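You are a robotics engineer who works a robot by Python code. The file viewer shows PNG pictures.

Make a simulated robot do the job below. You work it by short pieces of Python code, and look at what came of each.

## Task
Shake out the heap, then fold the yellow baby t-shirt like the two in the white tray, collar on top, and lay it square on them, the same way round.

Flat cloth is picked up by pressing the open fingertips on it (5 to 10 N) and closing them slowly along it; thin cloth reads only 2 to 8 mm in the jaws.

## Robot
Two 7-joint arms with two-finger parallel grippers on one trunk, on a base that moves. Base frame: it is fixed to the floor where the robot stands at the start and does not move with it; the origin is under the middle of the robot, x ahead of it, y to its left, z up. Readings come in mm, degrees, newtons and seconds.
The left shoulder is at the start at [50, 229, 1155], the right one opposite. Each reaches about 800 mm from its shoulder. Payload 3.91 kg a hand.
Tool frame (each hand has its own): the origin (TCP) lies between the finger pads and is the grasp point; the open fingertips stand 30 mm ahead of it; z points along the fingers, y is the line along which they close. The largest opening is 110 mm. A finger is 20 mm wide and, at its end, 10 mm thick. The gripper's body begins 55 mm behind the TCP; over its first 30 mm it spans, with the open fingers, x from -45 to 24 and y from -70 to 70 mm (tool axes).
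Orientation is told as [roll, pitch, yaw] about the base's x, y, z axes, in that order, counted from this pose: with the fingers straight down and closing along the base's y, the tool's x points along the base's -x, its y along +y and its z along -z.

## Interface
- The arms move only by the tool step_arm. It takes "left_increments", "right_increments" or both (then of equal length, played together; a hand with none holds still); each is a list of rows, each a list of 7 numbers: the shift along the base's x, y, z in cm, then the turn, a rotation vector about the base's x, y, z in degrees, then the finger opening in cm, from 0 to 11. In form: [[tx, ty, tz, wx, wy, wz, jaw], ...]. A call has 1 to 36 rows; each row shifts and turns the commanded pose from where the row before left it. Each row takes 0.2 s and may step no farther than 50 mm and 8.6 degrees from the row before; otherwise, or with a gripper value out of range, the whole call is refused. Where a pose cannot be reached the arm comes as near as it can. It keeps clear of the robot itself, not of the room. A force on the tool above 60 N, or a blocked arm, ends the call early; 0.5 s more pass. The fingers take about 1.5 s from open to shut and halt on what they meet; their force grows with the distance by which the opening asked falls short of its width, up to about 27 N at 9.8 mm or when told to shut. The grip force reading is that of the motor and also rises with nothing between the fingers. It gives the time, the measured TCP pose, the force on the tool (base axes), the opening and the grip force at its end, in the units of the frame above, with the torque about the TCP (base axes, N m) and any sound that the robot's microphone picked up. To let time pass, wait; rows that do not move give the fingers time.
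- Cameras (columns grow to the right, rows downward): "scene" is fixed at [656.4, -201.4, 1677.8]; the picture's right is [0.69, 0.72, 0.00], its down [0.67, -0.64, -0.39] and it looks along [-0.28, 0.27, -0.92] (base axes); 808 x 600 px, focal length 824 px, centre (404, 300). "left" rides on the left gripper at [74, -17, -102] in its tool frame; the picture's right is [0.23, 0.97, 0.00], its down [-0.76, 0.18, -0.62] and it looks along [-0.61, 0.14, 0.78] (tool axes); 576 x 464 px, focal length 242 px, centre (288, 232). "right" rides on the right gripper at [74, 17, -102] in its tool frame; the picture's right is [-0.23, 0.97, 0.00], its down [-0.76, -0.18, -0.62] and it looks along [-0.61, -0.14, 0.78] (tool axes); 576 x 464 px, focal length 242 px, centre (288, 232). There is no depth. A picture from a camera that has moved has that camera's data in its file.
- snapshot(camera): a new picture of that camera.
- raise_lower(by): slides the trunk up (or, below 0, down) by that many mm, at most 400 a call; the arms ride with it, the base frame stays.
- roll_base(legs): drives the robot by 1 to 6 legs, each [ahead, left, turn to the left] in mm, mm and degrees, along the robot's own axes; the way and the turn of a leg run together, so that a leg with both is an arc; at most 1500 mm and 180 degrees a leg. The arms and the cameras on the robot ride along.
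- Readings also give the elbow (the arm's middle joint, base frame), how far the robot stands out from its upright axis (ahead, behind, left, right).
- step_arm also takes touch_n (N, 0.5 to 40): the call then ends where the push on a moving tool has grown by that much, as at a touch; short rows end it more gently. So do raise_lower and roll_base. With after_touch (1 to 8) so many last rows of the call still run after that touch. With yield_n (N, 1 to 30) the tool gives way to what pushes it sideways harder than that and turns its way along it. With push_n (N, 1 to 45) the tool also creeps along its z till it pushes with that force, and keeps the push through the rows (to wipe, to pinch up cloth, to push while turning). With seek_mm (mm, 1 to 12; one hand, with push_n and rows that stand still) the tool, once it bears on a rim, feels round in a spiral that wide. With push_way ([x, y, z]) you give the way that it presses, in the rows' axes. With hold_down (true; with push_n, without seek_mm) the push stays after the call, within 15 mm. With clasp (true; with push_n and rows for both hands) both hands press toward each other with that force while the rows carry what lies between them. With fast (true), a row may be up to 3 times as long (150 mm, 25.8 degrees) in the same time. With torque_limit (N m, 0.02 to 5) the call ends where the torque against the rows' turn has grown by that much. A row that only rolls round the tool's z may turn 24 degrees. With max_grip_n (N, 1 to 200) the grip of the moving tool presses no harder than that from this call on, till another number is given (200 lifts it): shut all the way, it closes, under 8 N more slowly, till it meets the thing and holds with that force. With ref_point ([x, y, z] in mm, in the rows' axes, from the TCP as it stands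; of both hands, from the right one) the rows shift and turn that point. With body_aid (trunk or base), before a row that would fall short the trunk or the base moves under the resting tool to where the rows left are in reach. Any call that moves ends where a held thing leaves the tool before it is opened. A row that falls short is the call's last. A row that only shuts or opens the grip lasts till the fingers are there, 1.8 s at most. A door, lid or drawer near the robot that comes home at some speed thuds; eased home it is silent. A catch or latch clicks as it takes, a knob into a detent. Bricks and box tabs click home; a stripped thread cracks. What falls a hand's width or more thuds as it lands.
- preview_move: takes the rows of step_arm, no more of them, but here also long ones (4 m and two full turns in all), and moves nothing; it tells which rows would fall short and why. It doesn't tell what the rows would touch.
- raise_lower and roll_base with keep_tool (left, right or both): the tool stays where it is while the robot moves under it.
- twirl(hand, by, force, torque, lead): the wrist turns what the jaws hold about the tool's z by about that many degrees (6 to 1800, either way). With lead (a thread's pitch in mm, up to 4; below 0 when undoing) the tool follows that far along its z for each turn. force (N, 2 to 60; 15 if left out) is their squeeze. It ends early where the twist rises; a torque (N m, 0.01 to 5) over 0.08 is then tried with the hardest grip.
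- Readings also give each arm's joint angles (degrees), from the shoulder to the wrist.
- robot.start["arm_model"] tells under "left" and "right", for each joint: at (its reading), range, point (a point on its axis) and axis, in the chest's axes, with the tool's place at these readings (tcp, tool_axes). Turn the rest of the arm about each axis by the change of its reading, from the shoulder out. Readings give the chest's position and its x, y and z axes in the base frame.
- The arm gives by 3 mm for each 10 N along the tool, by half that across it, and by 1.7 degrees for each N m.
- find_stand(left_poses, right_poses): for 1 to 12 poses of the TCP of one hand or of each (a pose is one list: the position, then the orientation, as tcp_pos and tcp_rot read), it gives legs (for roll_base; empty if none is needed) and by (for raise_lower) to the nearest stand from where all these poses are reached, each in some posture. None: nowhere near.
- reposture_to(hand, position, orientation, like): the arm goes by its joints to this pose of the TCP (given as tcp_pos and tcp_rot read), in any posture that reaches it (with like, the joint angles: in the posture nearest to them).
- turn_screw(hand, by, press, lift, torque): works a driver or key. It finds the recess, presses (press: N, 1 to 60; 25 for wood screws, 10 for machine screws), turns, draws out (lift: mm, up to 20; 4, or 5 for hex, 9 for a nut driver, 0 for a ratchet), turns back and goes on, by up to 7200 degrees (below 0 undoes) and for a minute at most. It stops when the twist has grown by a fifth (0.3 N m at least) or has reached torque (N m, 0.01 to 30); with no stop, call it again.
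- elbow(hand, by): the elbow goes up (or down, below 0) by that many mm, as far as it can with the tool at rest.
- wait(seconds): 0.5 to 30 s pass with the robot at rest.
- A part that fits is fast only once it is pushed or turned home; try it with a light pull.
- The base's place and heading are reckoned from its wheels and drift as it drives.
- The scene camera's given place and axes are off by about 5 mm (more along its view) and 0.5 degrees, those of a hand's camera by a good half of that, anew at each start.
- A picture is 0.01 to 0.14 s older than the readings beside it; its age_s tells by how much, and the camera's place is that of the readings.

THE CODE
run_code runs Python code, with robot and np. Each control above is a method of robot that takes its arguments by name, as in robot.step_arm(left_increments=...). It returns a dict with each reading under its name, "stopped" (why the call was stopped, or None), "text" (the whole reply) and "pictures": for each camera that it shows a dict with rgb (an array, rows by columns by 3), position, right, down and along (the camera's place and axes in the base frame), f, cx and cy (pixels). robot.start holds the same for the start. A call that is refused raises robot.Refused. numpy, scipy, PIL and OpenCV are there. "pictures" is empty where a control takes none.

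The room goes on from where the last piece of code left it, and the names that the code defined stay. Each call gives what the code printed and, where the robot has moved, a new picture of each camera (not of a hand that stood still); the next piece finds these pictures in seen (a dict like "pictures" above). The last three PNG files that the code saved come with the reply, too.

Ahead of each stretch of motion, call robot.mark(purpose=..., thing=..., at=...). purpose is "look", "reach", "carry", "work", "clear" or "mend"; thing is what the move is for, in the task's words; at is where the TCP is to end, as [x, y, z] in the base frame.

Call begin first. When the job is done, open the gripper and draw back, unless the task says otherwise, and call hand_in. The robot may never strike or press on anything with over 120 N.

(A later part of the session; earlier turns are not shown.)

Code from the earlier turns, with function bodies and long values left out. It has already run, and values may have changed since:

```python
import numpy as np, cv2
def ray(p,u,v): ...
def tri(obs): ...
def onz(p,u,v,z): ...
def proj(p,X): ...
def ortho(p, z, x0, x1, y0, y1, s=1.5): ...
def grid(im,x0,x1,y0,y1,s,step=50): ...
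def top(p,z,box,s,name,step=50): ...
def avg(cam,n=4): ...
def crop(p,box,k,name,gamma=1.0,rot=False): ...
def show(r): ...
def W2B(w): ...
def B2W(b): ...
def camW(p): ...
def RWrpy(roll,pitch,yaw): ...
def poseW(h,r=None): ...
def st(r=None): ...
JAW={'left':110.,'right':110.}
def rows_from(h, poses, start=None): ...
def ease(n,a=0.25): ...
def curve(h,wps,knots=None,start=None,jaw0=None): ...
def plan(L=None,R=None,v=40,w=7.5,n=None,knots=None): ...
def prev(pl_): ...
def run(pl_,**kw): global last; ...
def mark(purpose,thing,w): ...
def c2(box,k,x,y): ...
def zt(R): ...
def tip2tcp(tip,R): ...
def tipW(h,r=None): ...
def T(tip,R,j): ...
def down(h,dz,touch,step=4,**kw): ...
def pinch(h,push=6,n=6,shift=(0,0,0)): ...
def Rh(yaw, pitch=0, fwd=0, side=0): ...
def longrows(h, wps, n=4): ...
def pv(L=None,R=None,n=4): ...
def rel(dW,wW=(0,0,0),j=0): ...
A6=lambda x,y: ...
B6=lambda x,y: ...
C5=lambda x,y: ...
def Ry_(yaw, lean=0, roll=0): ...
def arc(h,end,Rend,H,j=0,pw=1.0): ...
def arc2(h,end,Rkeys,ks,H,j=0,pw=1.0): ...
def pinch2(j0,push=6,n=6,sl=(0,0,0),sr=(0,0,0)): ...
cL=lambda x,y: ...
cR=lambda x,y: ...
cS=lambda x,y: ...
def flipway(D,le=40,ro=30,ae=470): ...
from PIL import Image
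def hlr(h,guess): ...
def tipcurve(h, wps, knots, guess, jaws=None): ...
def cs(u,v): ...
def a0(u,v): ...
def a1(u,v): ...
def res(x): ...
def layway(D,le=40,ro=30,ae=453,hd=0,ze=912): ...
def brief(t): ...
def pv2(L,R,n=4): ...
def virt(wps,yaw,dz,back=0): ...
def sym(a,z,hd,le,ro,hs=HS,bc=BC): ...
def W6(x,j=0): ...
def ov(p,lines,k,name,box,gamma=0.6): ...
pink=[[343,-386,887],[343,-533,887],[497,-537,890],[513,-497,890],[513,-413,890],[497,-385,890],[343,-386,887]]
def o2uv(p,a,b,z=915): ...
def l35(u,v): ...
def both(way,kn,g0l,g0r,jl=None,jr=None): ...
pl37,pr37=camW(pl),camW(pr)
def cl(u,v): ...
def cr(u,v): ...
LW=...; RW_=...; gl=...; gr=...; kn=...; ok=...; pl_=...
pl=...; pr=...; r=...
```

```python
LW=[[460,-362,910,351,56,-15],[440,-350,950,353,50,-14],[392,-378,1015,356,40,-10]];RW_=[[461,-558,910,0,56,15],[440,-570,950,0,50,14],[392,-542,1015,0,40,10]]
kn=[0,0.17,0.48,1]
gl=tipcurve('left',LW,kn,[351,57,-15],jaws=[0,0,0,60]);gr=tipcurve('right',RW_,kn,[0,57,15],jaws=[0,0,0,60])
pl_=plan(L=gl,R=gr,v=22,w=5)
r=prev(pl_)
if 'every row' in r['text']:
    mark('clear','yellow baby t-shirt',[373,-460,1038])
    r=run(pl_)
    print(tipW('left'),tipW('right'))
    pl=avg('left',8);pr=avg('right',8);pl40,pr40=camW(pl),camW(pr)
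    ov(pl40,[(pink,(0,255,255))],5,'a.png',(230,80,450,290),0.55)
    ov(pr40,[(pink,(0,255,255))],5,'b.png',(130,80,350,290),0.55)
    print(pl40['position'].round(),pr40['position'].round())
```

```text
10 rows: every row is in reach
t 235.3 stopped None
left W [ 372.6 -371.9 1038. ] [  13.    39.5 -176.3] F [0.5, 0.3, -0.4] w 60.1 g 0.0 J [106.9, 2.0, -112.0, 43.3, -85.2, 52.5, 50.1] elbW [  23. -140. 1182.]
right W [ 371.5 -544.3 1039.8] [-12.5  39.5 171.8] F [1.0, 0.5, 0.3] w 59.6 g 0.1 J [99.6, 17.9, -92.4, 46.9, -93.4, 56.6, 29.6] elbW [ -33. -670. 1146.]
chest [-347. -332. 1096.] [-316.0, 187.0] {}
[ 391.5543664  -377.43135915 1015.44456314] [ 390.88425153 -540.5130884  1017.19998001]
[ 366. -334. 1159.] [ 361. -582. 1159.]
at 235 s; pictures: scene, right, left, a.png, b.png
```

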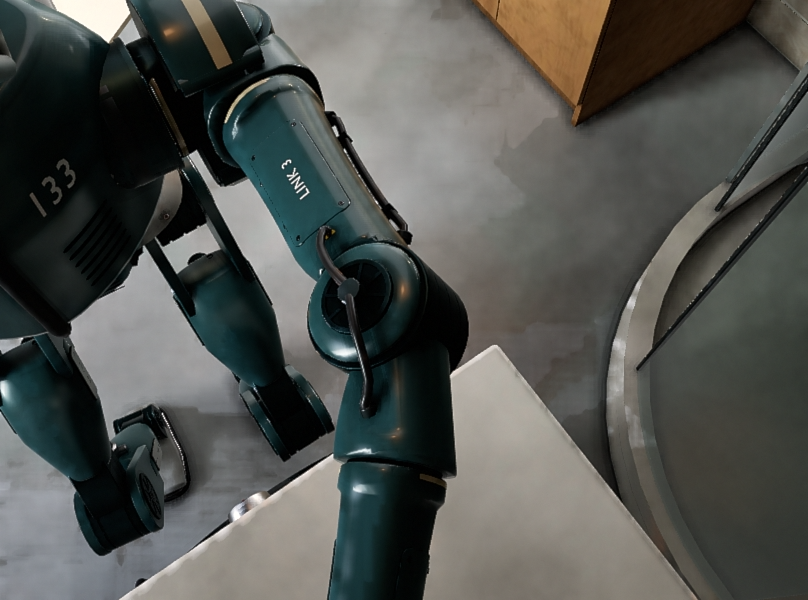

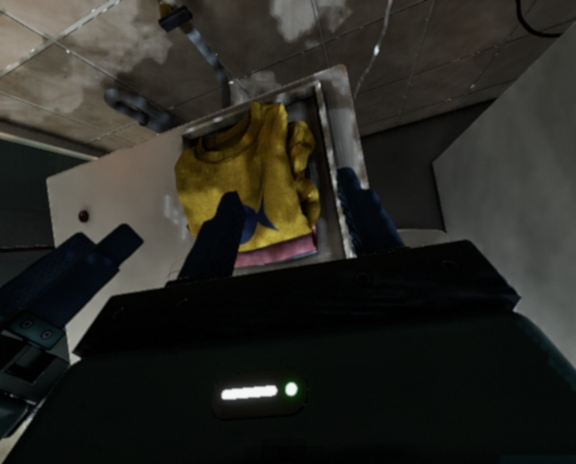

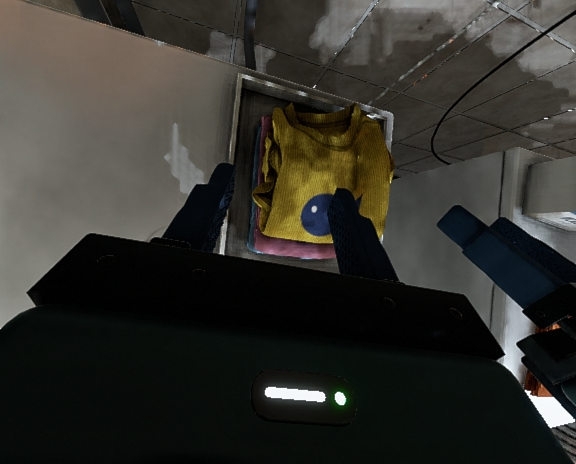

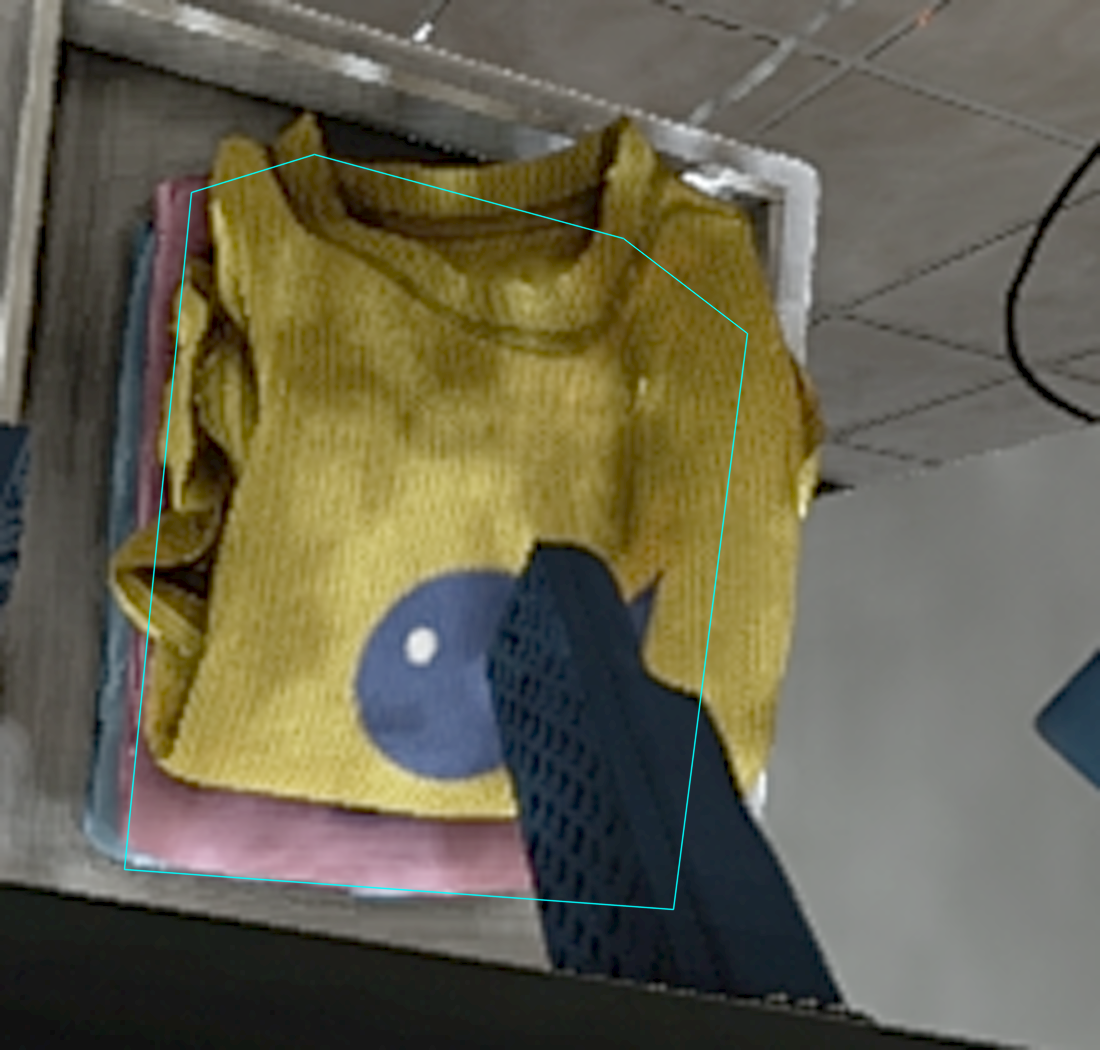

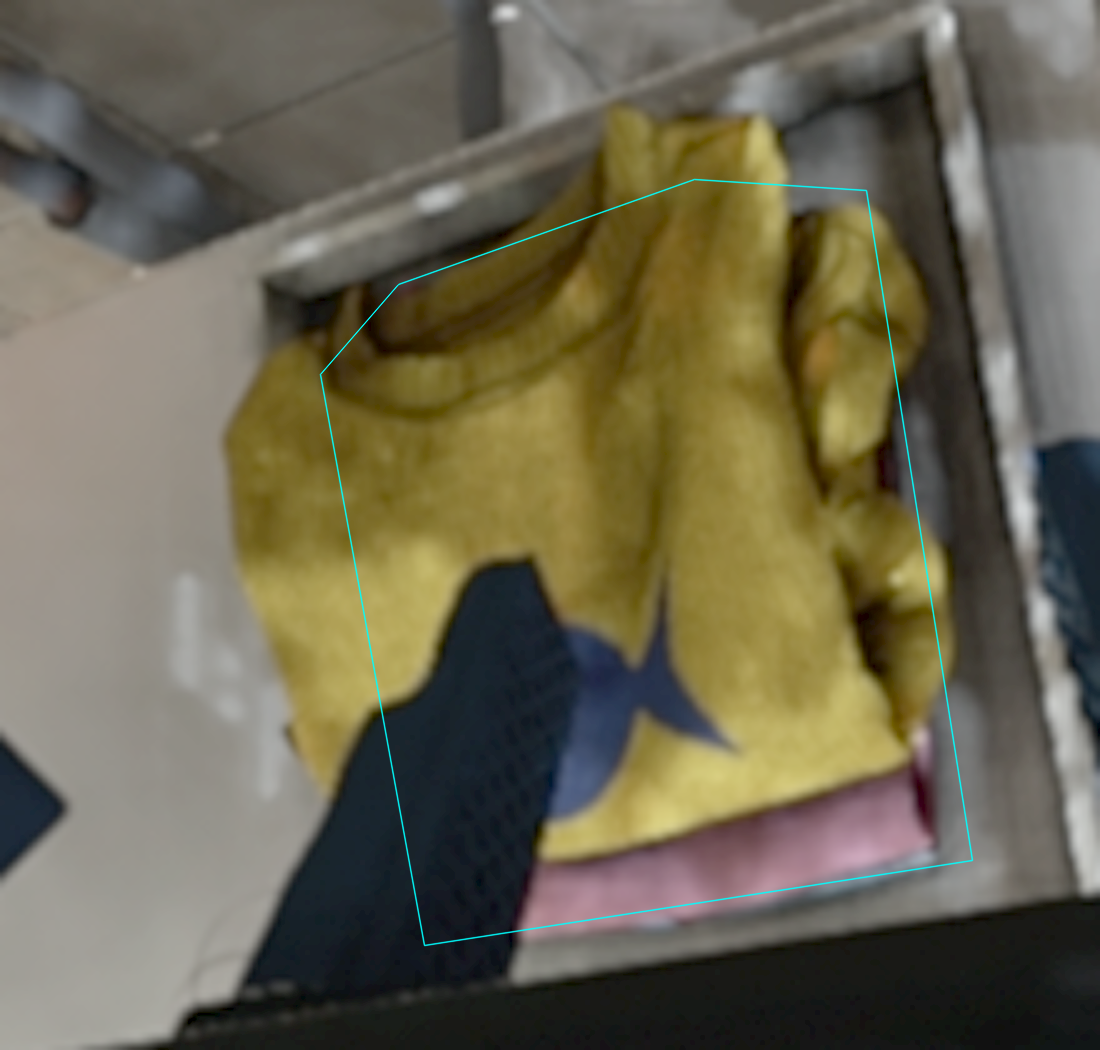

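```python
def cl(u,v): return (pl40,230+u/5,80+v/5)
def cr(u,v): return (pr40,130+u/5,80+v/5)
for nm,l,r_ in [('R collar',(625,120),(615,108)),('L collar',(308,115),(352,287)),('tail far',(662,572),(662,578)),('neck seam low',(520,350),(455,412)),('R shoulder',(742,212),(760,118)),('L shoulder',(240,138),(290,345)),('L edge top',(262,400),(226,445))]:
    X,e=tri([cl(*l),cr(*r_)]);print(nm,X.round(),e)
for nm,o in [('L bulge',cl(113,578)),('L hem',cl(162,440)),('L fold corner',cl(165,768)),('fold mid L',cl(480,818)),('fold mid R',cr(560,860)),('R fold corner',cr(912,762)),('R bulge near',cr(950,620)),('R bulge far',cr(927,320)),('pink near L',cl(400,882)),('pink near R',cr(700,905)),('pink L edge',cl(135,700)),('pink R corner',cr(935,848))]:
    print(nm,[tuple(int(x) for x in onz(*o,z).round()[:2]) for z in (880,895,910,925)])
im1=top(pl40,925,(320,540,-570,-350),2.7,'t1.png',20);im2=top(pr40,925,(320,540,-570,-350),2.7,'t2.png',20)
Image.fromarray((255*(np.hstack([im1,im2])/255.)**0.6).astype(np.uint8)).save('c.png')
import os;os.remove('t1.png');os.remove('t2.png')
```

```text
R collar [ 530. -486.  904.] [2.8, 2.8]
L collar [ 511. -407.  902.] [2.3, 2.3]
tail far [ 416. -489.  932.] [3.9, 3.9]
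neck seam low [ 459. -449.  934.] [1.4, 1.4]
R shoulder [ 515. -520.  906.] [3.0, 3.0]
L shoulder [ 499. -391.  909.] [2.3, 2.3]
L edge top [ 450. -396.  939.] [12.1, 12.1]
L bulge [(409, -378), (406, -376), (404, -374), (402, -371)]
L hem [(442, -387), (438, -384), (434, -381), (430, -378)]
L fold corner [(366, -395), (366, -392), (366, -389), (366, -385)]
fold mid L [(362, -478), (362, -470), (362, -463), (362, -455)]
fold mid R [(358, -426), (358, -435), (359, -443), (359, -452)]
R fold corner [(367, -522), (366, -525), (366, -529), (366, -532)]
R bulge near [(398, -537), (396, -539), (394, -542), (392, -544)]
R bulge far [(467, -544), (462, -546), (456, -548), (450, -550)]
pink near L [(344, -458), (345, -451), (346, -444), (347, -438)]
pink near R [(341, -463), (342, -469), (343, -476), (344, -482)]
pink L edge [(381, -386), (381, -384), (380, -381), (379, -378)]
pink R corner [(346, -524), (347, -527), (348, -530), (348, -533)]
at 235 s; pictures: c.png
```

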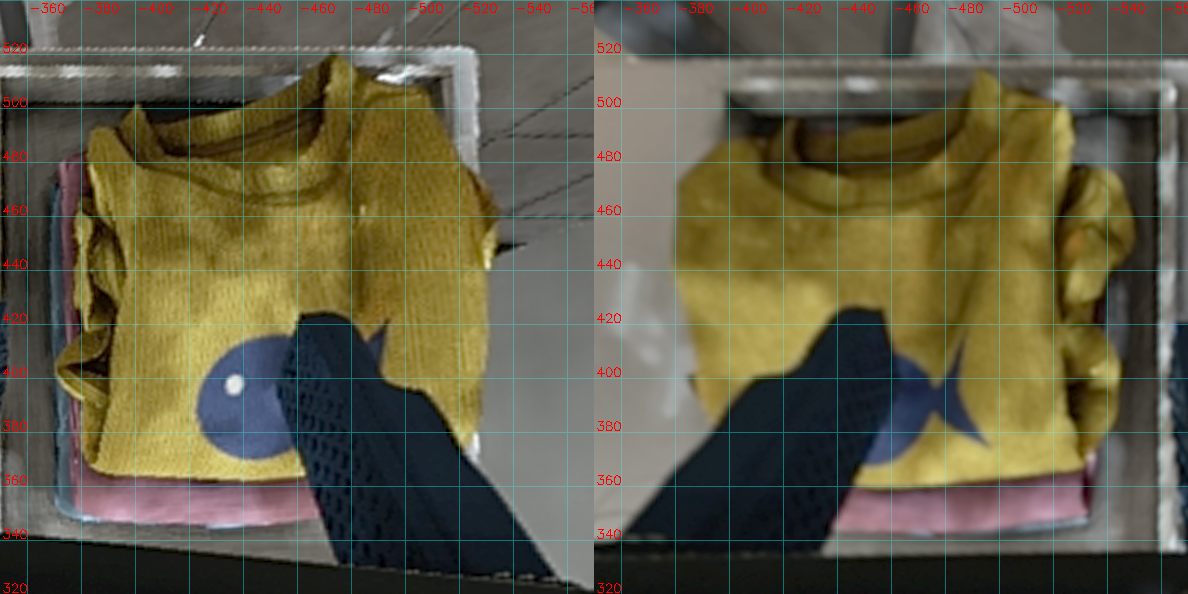

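```python
LW=[[402,-352,955,354,42,-12],[410,-353,906,354,43,-12],[409,-372,903,354,43,-12],[407,-384,903,354,43,-12],[390,-385,903,354,43,-12]]
RW_=[[402,-566,955,0,42,12],[410,-565,906,0,43,12],[409,-546,903,0,43,12],[407,-534,903,0,43,12],[390,-533,903,0,43,12]]
kn=[0,0.24,0.46,0.64,0.78,1]
gl=tipcurve('left',LW,kn,[356,40,-10],jaws=[60,5,0,0,0,0]);gr=tipcurve('right',RW_,kn,[0,40,10],jaws=[60,5,0,0,0,0])
ss=np.r_[0.03,np.linspace(0.08,1,21)]
pl_={'left_increments':rows_from('left',[gl(s) for s in ss]),'right_increments':rows_from('right',[gr(s) for s in ss])}
r=prev(pl_)
if 'every row' in r['text']:
    mark('mend','yellow baby t-shirt',[370,-459,925])
    r=run(pl_)
    print(tipW('left'),tipW('right'))
    pl=avg('left',6);pr=avg('right',6);pl41,pr41=camW(pl),camW(pr)
    ov(pl41,[(pink,(0,255,255))],4,'a.png',(200,20,500,300),0.55)
    ov(pr41,[(pink,(0,255,255))],4,'b.png',(80,20,380,300),0.55)
```

```text
22 rows: every row is in reach
t 240.2 stopped None
left W [ 369.8 -378.7  924. ] [  16.3   42.  -175. ] F [0.7, 0.8, 0.3] w 0.1 g 20.8 J [99.3, 3.2, -120.5, 50.6, -95.4, 37.5, 64.8] elbW [  31. -140. 1134.]
right W [ 371.3 -538.6  922.6] [-16.4  41.4 169.1] F [-0.4, 0.2, 0.2] w 0.0 g 21.3 J [90.3, 20.7, -98.6, 53.3, -99.2, 41.1, 38.7] elbW [ -32. -684. 1092.]
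chest [-348. -333. 1094.] [-316.0, 187.0] {}
[ 389.72426509 -385.42237431  902.60176991] [ 391.62442507 -533.92362069  901.01223905]
at 240 s; pictures: scene, right, left, a.png, b.png
```

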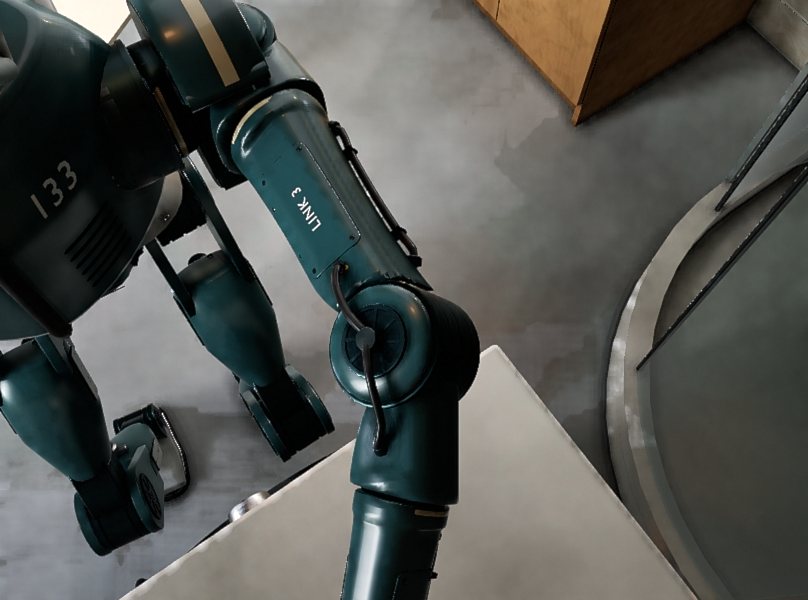

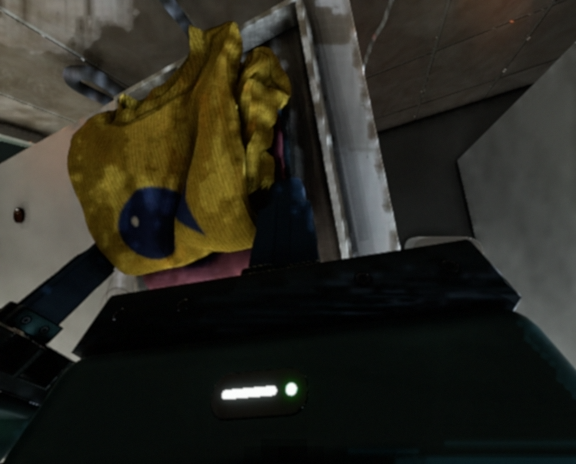

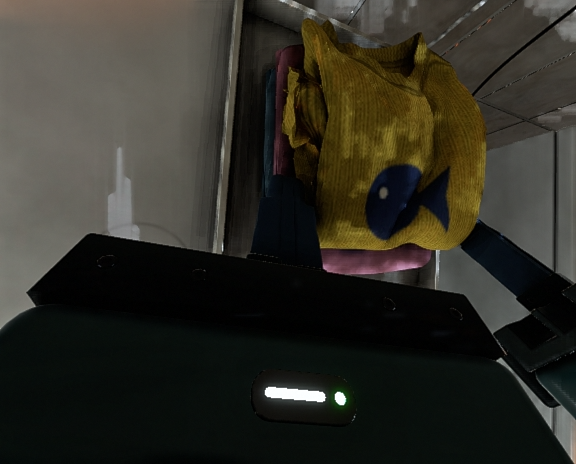

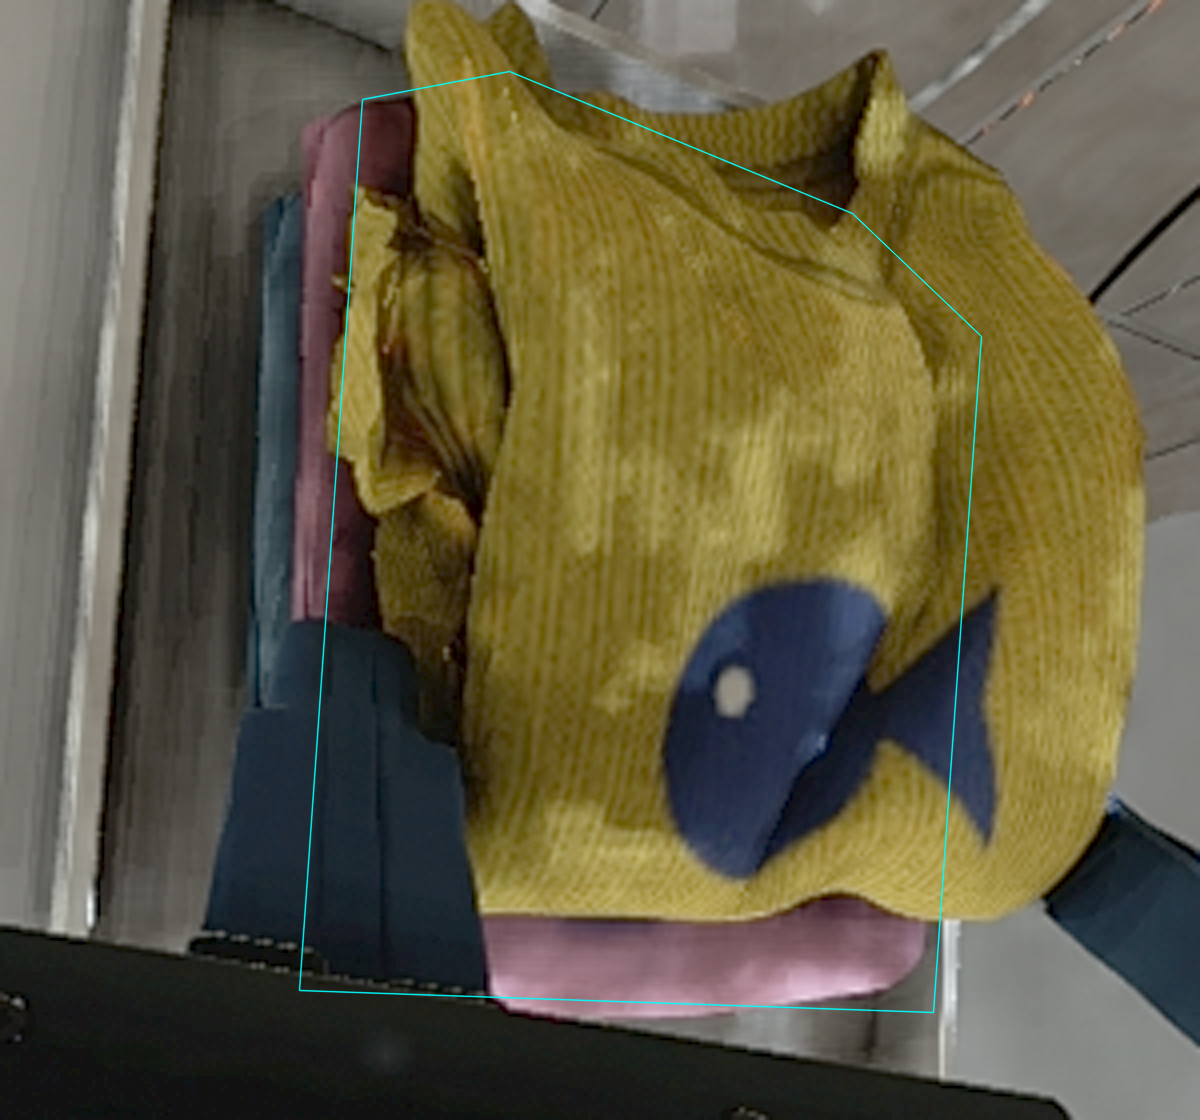

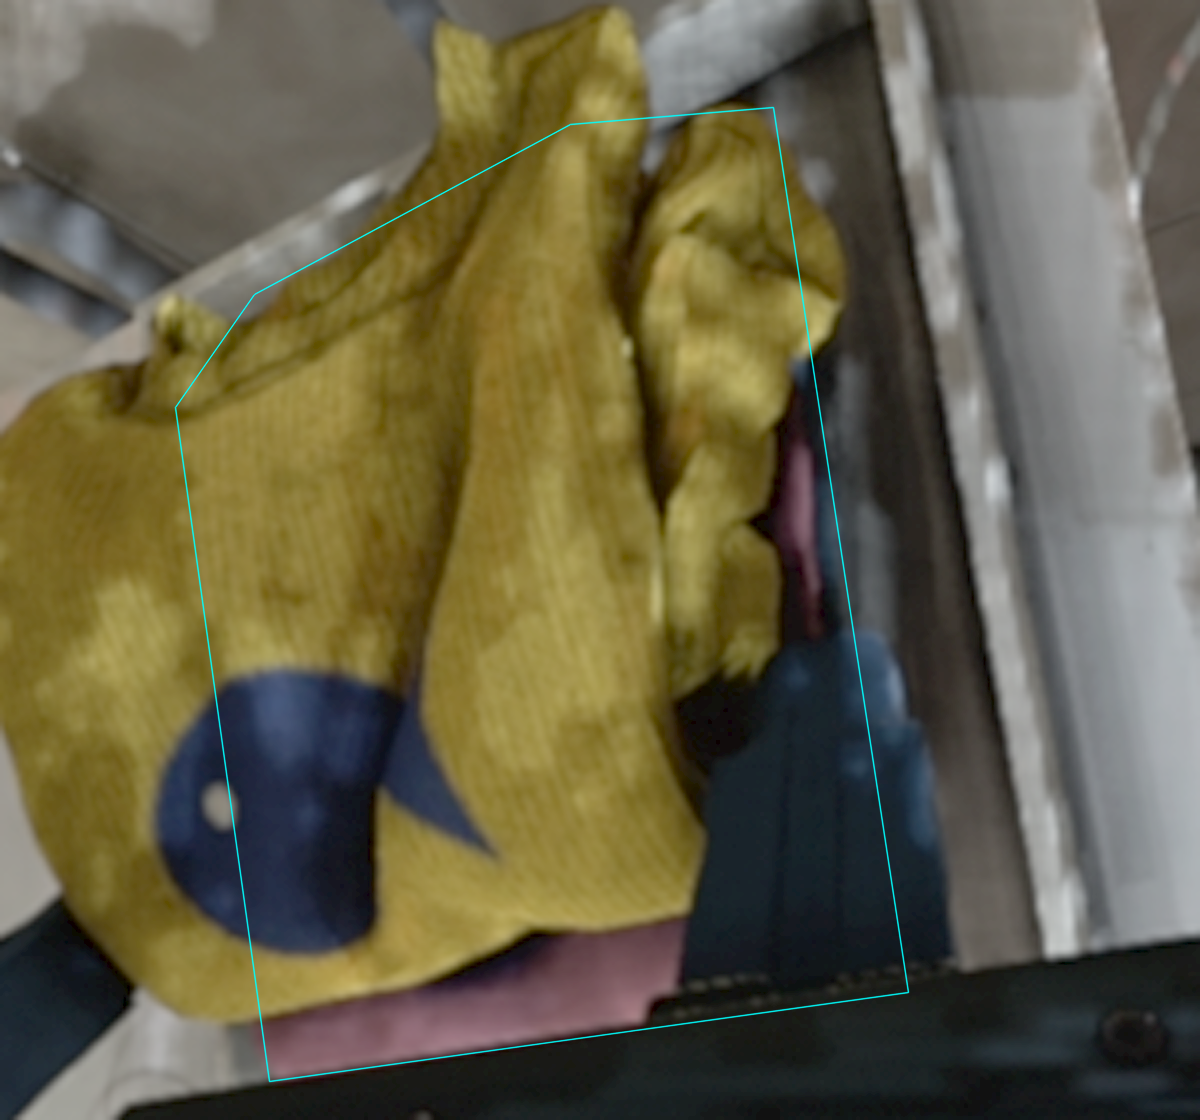

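```python
def cl(u,v): return (pl41,200+u/4,20+v/4)
def cr(u,v): return (pr41,80+u/4,20+v/4)
for nm,l,r_ in [('R collar',(877,52),(442,25)),('L collar',(512,5),(170,300)),('eye',(734,691),(220,805)),('tail near',(990,845),(498,858)),('fish top',(810,578),(290,668)),('nose notch',(835,893),(530,932)),('fish bottom',(740,878),(310,952))]:
    X,e=tri([cl(*l),cr(*r_)]);print(nm,X.round(),e)
for nm,o in [('nose L',cl(490,912)),('nose L2',cl(700,918)),('nose R',cr(680,915)),('nose R2',cr(590,928)),('pink near',cl(620,1018))]:
    print(nm,[tuple(int(x) for x in onz(*o,z).round()[:2]) for z in (880,895,910,925)])
print(pl41['position'].round(),pr41['position'].round())
```

```text
R collar [ 528. -483.  907.] [1.6, 1.6]
L collar [ 507. -405.  905.] [1.4, 1.4]
eye [ 392. -436.  930.] [0.9, 0.9]
tail near [ 374. -490.  930.] [1.1, 1.1]
fish top [ 412. -452.  927.] [1.5, 1.5]
nose notch [ 364. -478.  910.] [1.6, 1.6]
fish bottom [ 366. -445.  923.] [0.4, 0.4]
nose L [(358, -425), (358, -417), (358, -409), (358, -401)]
nose L2 [(360, -475), (360, -462), (359, -449), (359, -436)]
nose R [(362, -489), (362, -498), (361, -506), (360, -515)]
nose R2 [(363, -469), (362, -479), (361, -490), (361, -500)]
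pink near [(339, -456), (341, -445), (342, -434), (344, -423)]
[ 358. -336. 1043.] [ 355. -581. 1041.]
at 240 s; pictures: none, as the robot has not moved
```

```python
LW=[[389,-366,908,354,43,-12],[378,-345,950,345,44,-12],[370,-290,1000,325,48,-8]]
RW_=[[391,-552,907,0,43,12],[400,-545,965,0,50,8],[455,-457,962,0,61,0]]
kn=[0,0.14,0.46,1]
gl=tipcurve('left',LW,kn,[354,43,-12],jaws=[0,0,10,50]);gr=tipcurve('right',RW_,kn,[0,43,12],jaws=[0,0,20,78])
pl_=plan(L=gl,R=gr,v=20,w=5)
r=prev(pl_)
print(pv2(None,[W6([455,-457,962,0,61,0],78),W6([458,-456,922,0,61,0],78),W6([448,-463,912,-5,61,0],90)]))
if 'every row' in r['text']:
    mark('mend','yellow baby t-shirt',[429,-457,977])
    r=run(pl_)
    print(tipW('left'),tipW('right'))
    pl=avg('left',6);pr=avg('right',6);pl42,pr42=camW(pl),camW(pr)
    ov(pl42,[(pink,(0,255,255))],5,'a.png',(240,50,480,250),0.55)
    ov(pr42,[(pink,(0,255,255))],4,'b.png',(140,120,440,330),0.55)
```

```text
15 rows: every row is in reach
OK
t 243.8 stopped None
left W [ 353.4 -276.3 1021.6] [ 12.1  47.3 154. ] F [-0.8, 0.0, 0.9] w 52.5 g 0.1 J [103.3, 29.7, -104.5, 66.7, -74.7, 39.0, 8.7] elbW [9.000e+00 1.000e+00 1.158e+03]
right W [ 426.  -457.8  976. ] [-1.000e-01  6.140e+01 -1.796e+02] F [-0.4, -0.2, -0.3] w 78.0 g 0.0 J [91.4, 1.7, -103.3, 37.1, -126.1, 34.7, 56.6] elbW [ -10. -585. 1098.]
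chest [-348. -333. 1096.] [-316.0, 187.0] {}
[ 369.99602023 -291.42400794 1001.70720529] [ 452.2986419  -457.56519823  961.63926613]
at 244 s; pictures: scene, right, left, a.png, b.png
```

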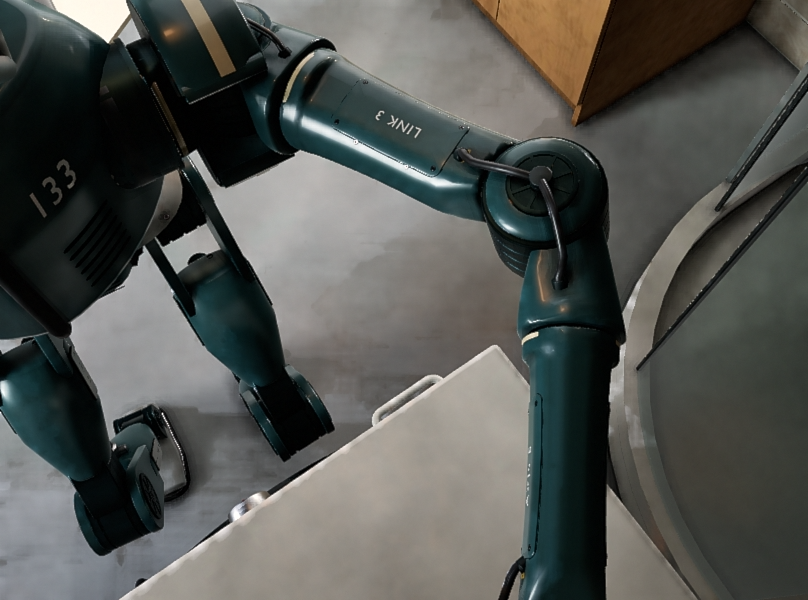

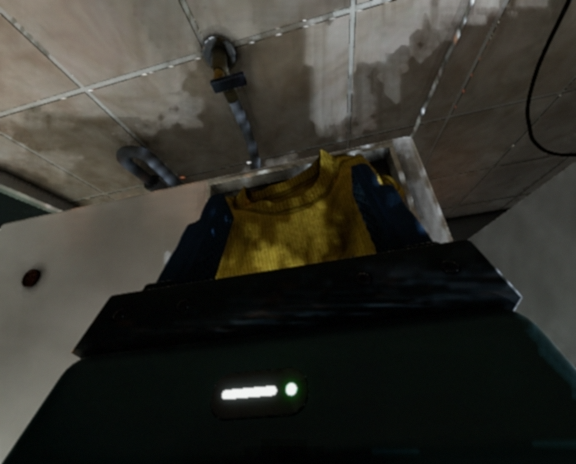

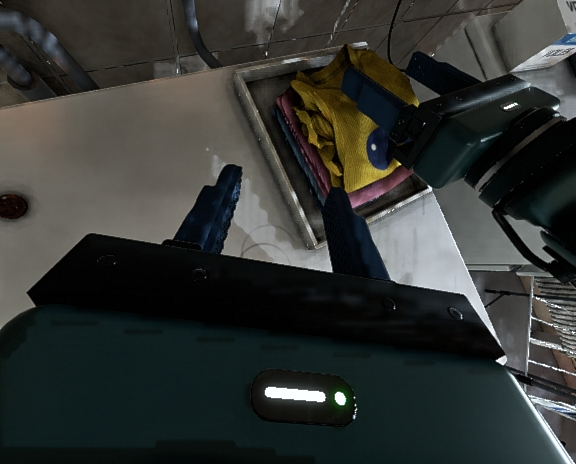

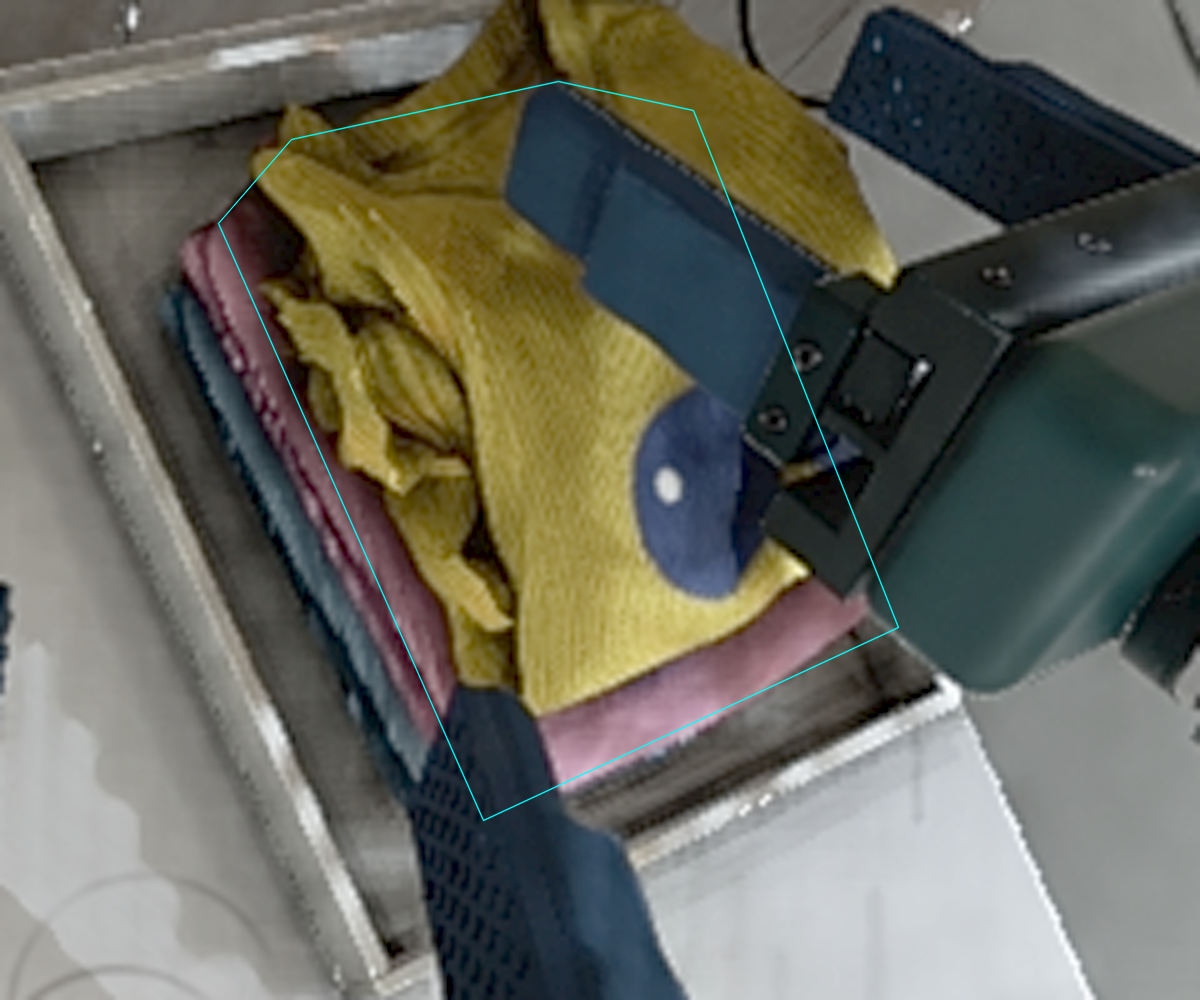

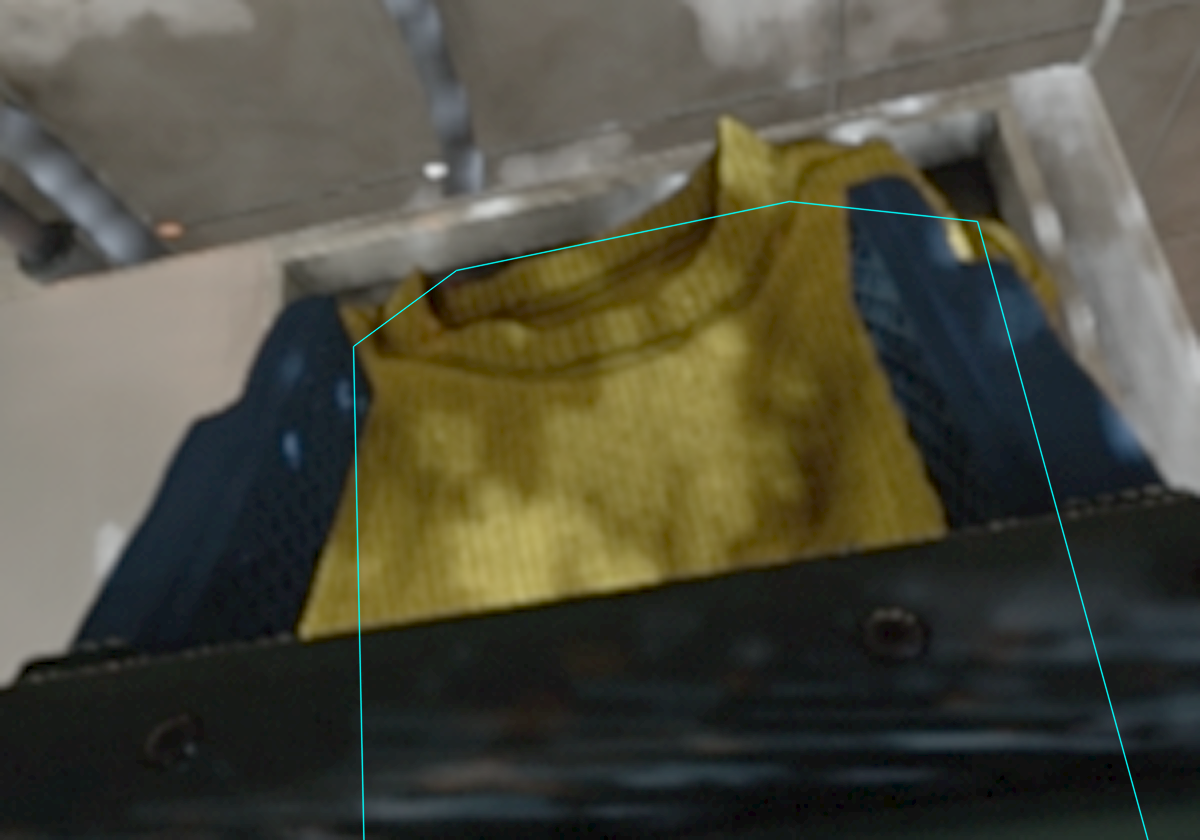

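```python
gr=tipcurve('right',[[457,-456,934,0,61,0],[452,-459,926,-2,61,0],[445,-464,920,-5,61,0]],[0,0.45,0.72,1],[0,61,0],jaws=[78,78,84,91])
ss=[0.08,0.16,0.24,0.32,0.39,0.45,0.52,0.59,0.66,0.73,0.8,0.87,0.94,1]
pl_={'right_increments':rows_from('right',[gr(s) for s in ss])}
r=prev(pl_)
if 'every row' in r['text']:
    mark('work','yellow baby t-shirt',[419,-462,935])
    r=run(pl_,touch_n=5)
    print(tipW('right'))
    pl=avg('left',6);pr=avg('right',6);pl43,pr43=camW(pl),camW(pr)
    ov(pl43,[(pink,(0,255,255))],5,'a.png',(240,30,480,230),0.55)
    ov(pr43,[(pink,(0,255,255))],4,'b.png',(140,80,440,290),0.55)
```

```text
14 rows: every row is in reach
t 247.2 stopped None
left W [ 353.4 -276.2 1021.3] [ 12.1  47.3 154.1] F [-0.3, -1.1, -0.2] w 49.6 g 0.0 J [103.3, 29.7, -104.5, 66.7, -74.7, 39.0, 8.8] elbW [9.000e+00 1.000e+00 1.158e+03]
right W [ 419.3 -460.9  935.6] [ -0.2  61.  174.8] F [0.9, 0.2, 1.0] w 90.9 g 0.1 J [88.2, 0.3, -105.8, 37.1, -134.4, 37.7, 68.8] elbW [  -6. -578. 1083.]
chest [-349. -333. 1096.] [-316.0, 187.0] {}
[ 445.40041731 -463.16126891  921.0558    ]
at 247 s; pictures: scene, right, a.png, b.png
```

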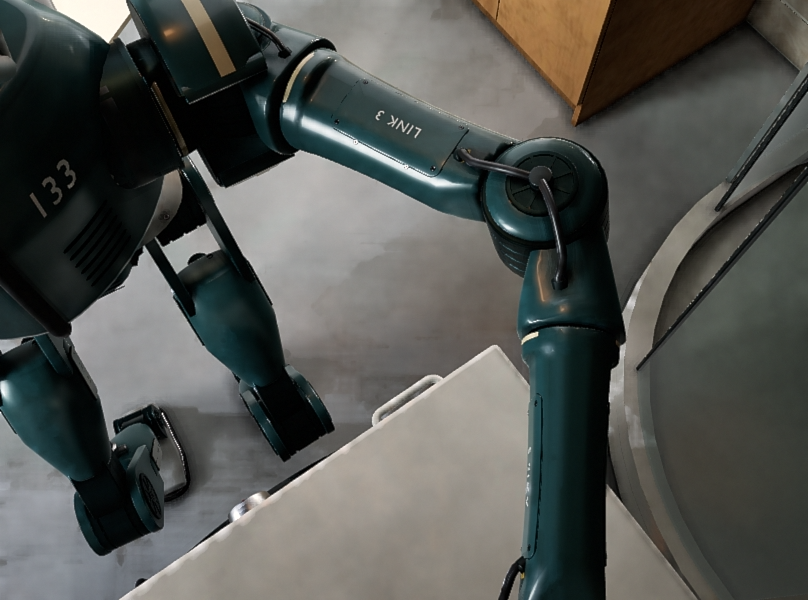

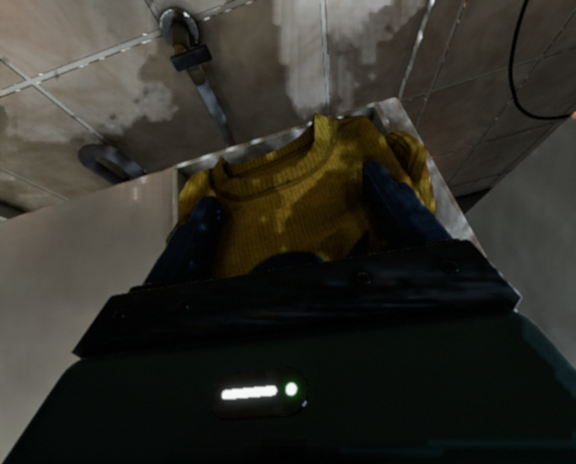

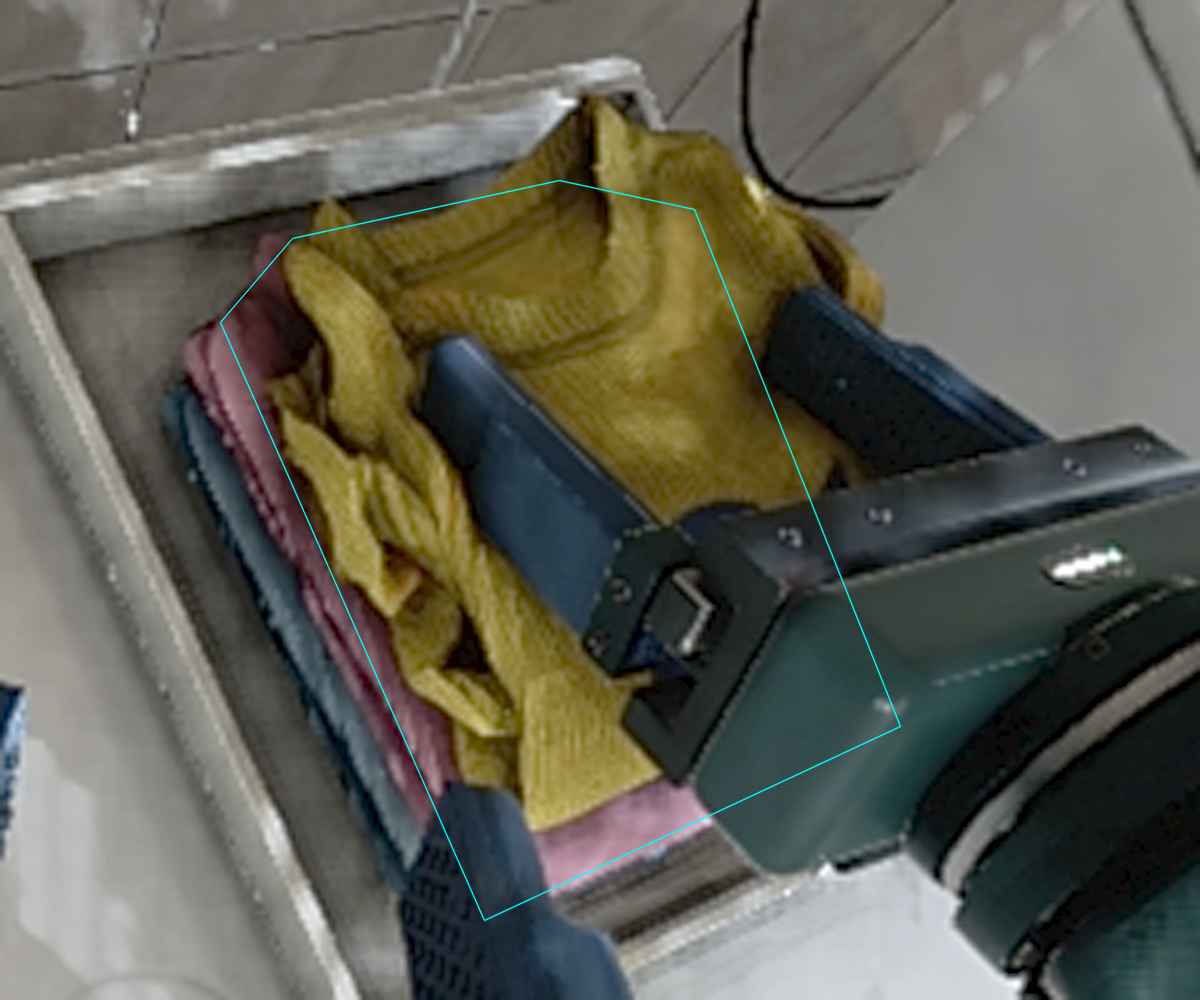

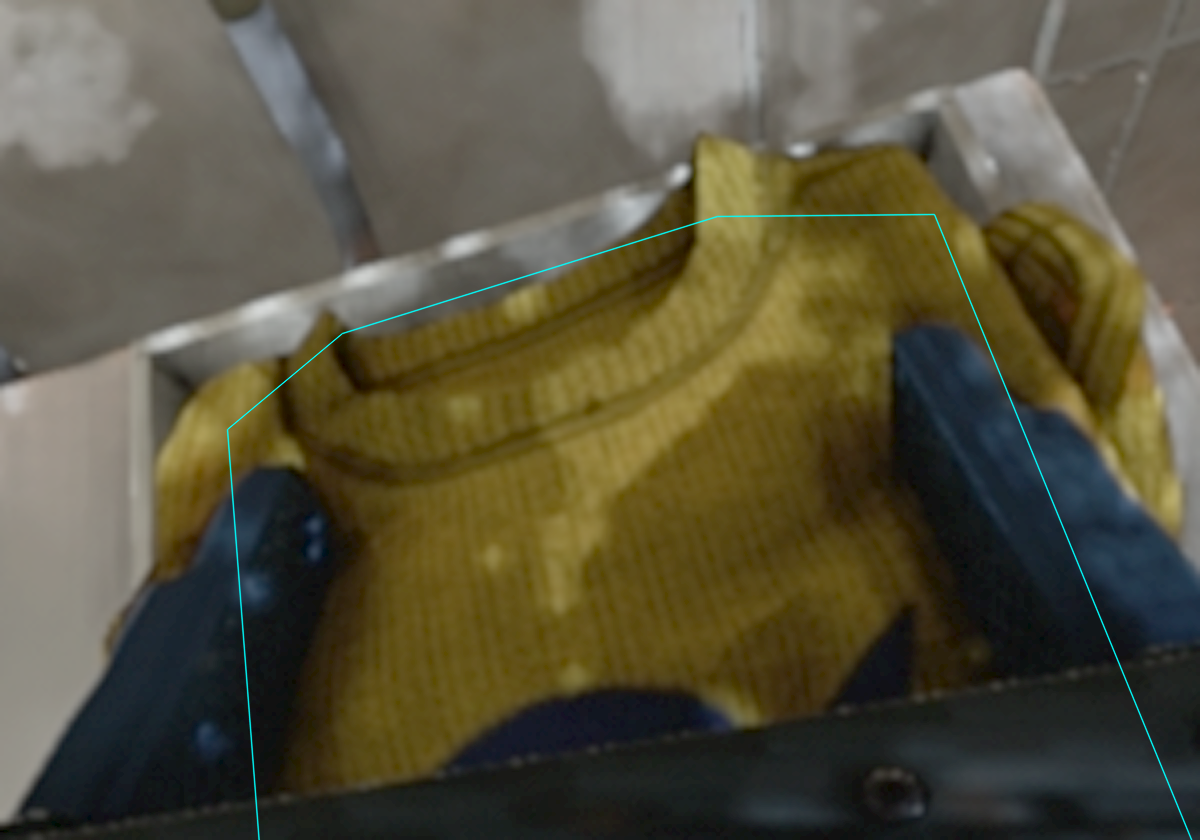

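```python
def cl(u,v): return (pl43,240+u/5,30+v/5)
def cr(u,v): return (pr43,140+u/4,80+v/4)
for nm,l,r_ in [('R collar',(592,97),(702,135)),('L collar',(328,200),(326,310)),('R shoulder',(708,133),(905,148)),('L shoulder',(295,245),(250,365)),('fish top',(715,503),(610,688))]:
    X,e=tri([cl(*l),cr(*r_)]);print(nm,X.round(),e)
print('nose L',[onz(*cl(535,830),z).round() for z in (905,915)],'R flap',[onz(*cr(1145,290),z).round() for z in (900,915)])
```

```text
R collar [ 518. -497.  908.] [1.5, 1.5]
L collar [ 509. -416.  904.] [1.6, 1.6]
R shoulder [ 504. -533.  904.] [2.3, 2.3]
L shoulder [ 498. -400.  907.] [1.6, 1.6]
fish top [ 406. -459.  930.] [1.2, 1.2]
nose L [array([ 357., -397.,  905.]), array([ 356., -390.,  915.])] R flap [array([ 460., -560.,  900.]), array([ 450., -551.,  915.])]
at 247 s; pictures: none, as the robot has not moved
```

```python
mark('work','yellow baby t-shirt',[419,-461,926])
j=JAW['right']
r=run({'right_increments':[rel([0,0,0],j=j)]*5},push_n=5,push_way=[0,0,-1])
print(tipW('right'))
t0=tipW('right')
gr=tipcurve('right',[[t0[0]+1,t0[1],950,-5,61,0],[440,-505,975,-3,58,6],[452,-578,955,0,56,15]],[0,0.3,0.62,1],[-5,61,0],jaws=[j,j,50,0])
pl_=plan(R=gr,v=20,w=5)
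r=prev(pl_)
if 'every row' in r['text']:
    mark('mend','yellow baby t-shirt',[427,-582,971])
    r=run(pl_)
    print(tipW('right'))
    pl=avg('left',6);pr=avg('right',6);pl44,pr44=camW(pl),camW(pr)
    ov(pl44,[(pink,(0,255,255))],5,'a.png',(240,30,480,230),0.55)
    ov(pr44,[(pink,(0,255,255))],4,'b.png',(60,120,360,340),0.55)
```

```text
t 248.7 stopped None
left W [ 353.3 -276.2 1021.4] [ 12.1  47.3 154.1] F [-0.6, -0.2, 0.3] w 49.6 g 0.1 J [103.3, 29.7, -104.5, 66.7, -74.7, 39.0, 8.8] elbW [9.000e+00 1.000e+00 1.158e+03]
right W [ 419.7 -461.9  931.2] [-1.000e-01  6.100e+01  1.748e+02] F [0.5, 0.2, 2.2] w 90.9 g 0.1 J [87.7, 0.2, -106.0, 36.7, -134.9, 37.4, 69.2] elbW [ -12. -574. 1078.]
chest [-349. -333. 1096.] [-316.0, 187.0] {}
[ 445.86417563 -464.25295082  916.65573354]
13 rows: every row is in reach
t 251.7 stopped None
left W [ 353.5 -276.3 1021.3] [ 12.1  47.3 154.1] F [0.4, 0.7, -0.7] w 49.6 g 0.0 J [103.3, 29.7, -104.5, 66.7, -74.7, 39.0, 8.8] elbW [9.000e+00 1.000e+00 1.158e+03]
right W [ 425.6 -581.8  969.7] [-25.6  53.  158.9] F [0.1, -0.5, 0.6] w 0.0 g 21.4 J [87.5, 17.1, -89.5, 37.5, -99.4, 31.2, 27.6] elbW [ -26. -668. 1082.]
chest [-348. -333. 1096.] [-316.0, 187.0] {}
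[ 450.37642135 -577.47689106  953.41790912]
at 252 s; pictures: scene, right, a.png, b.png
```

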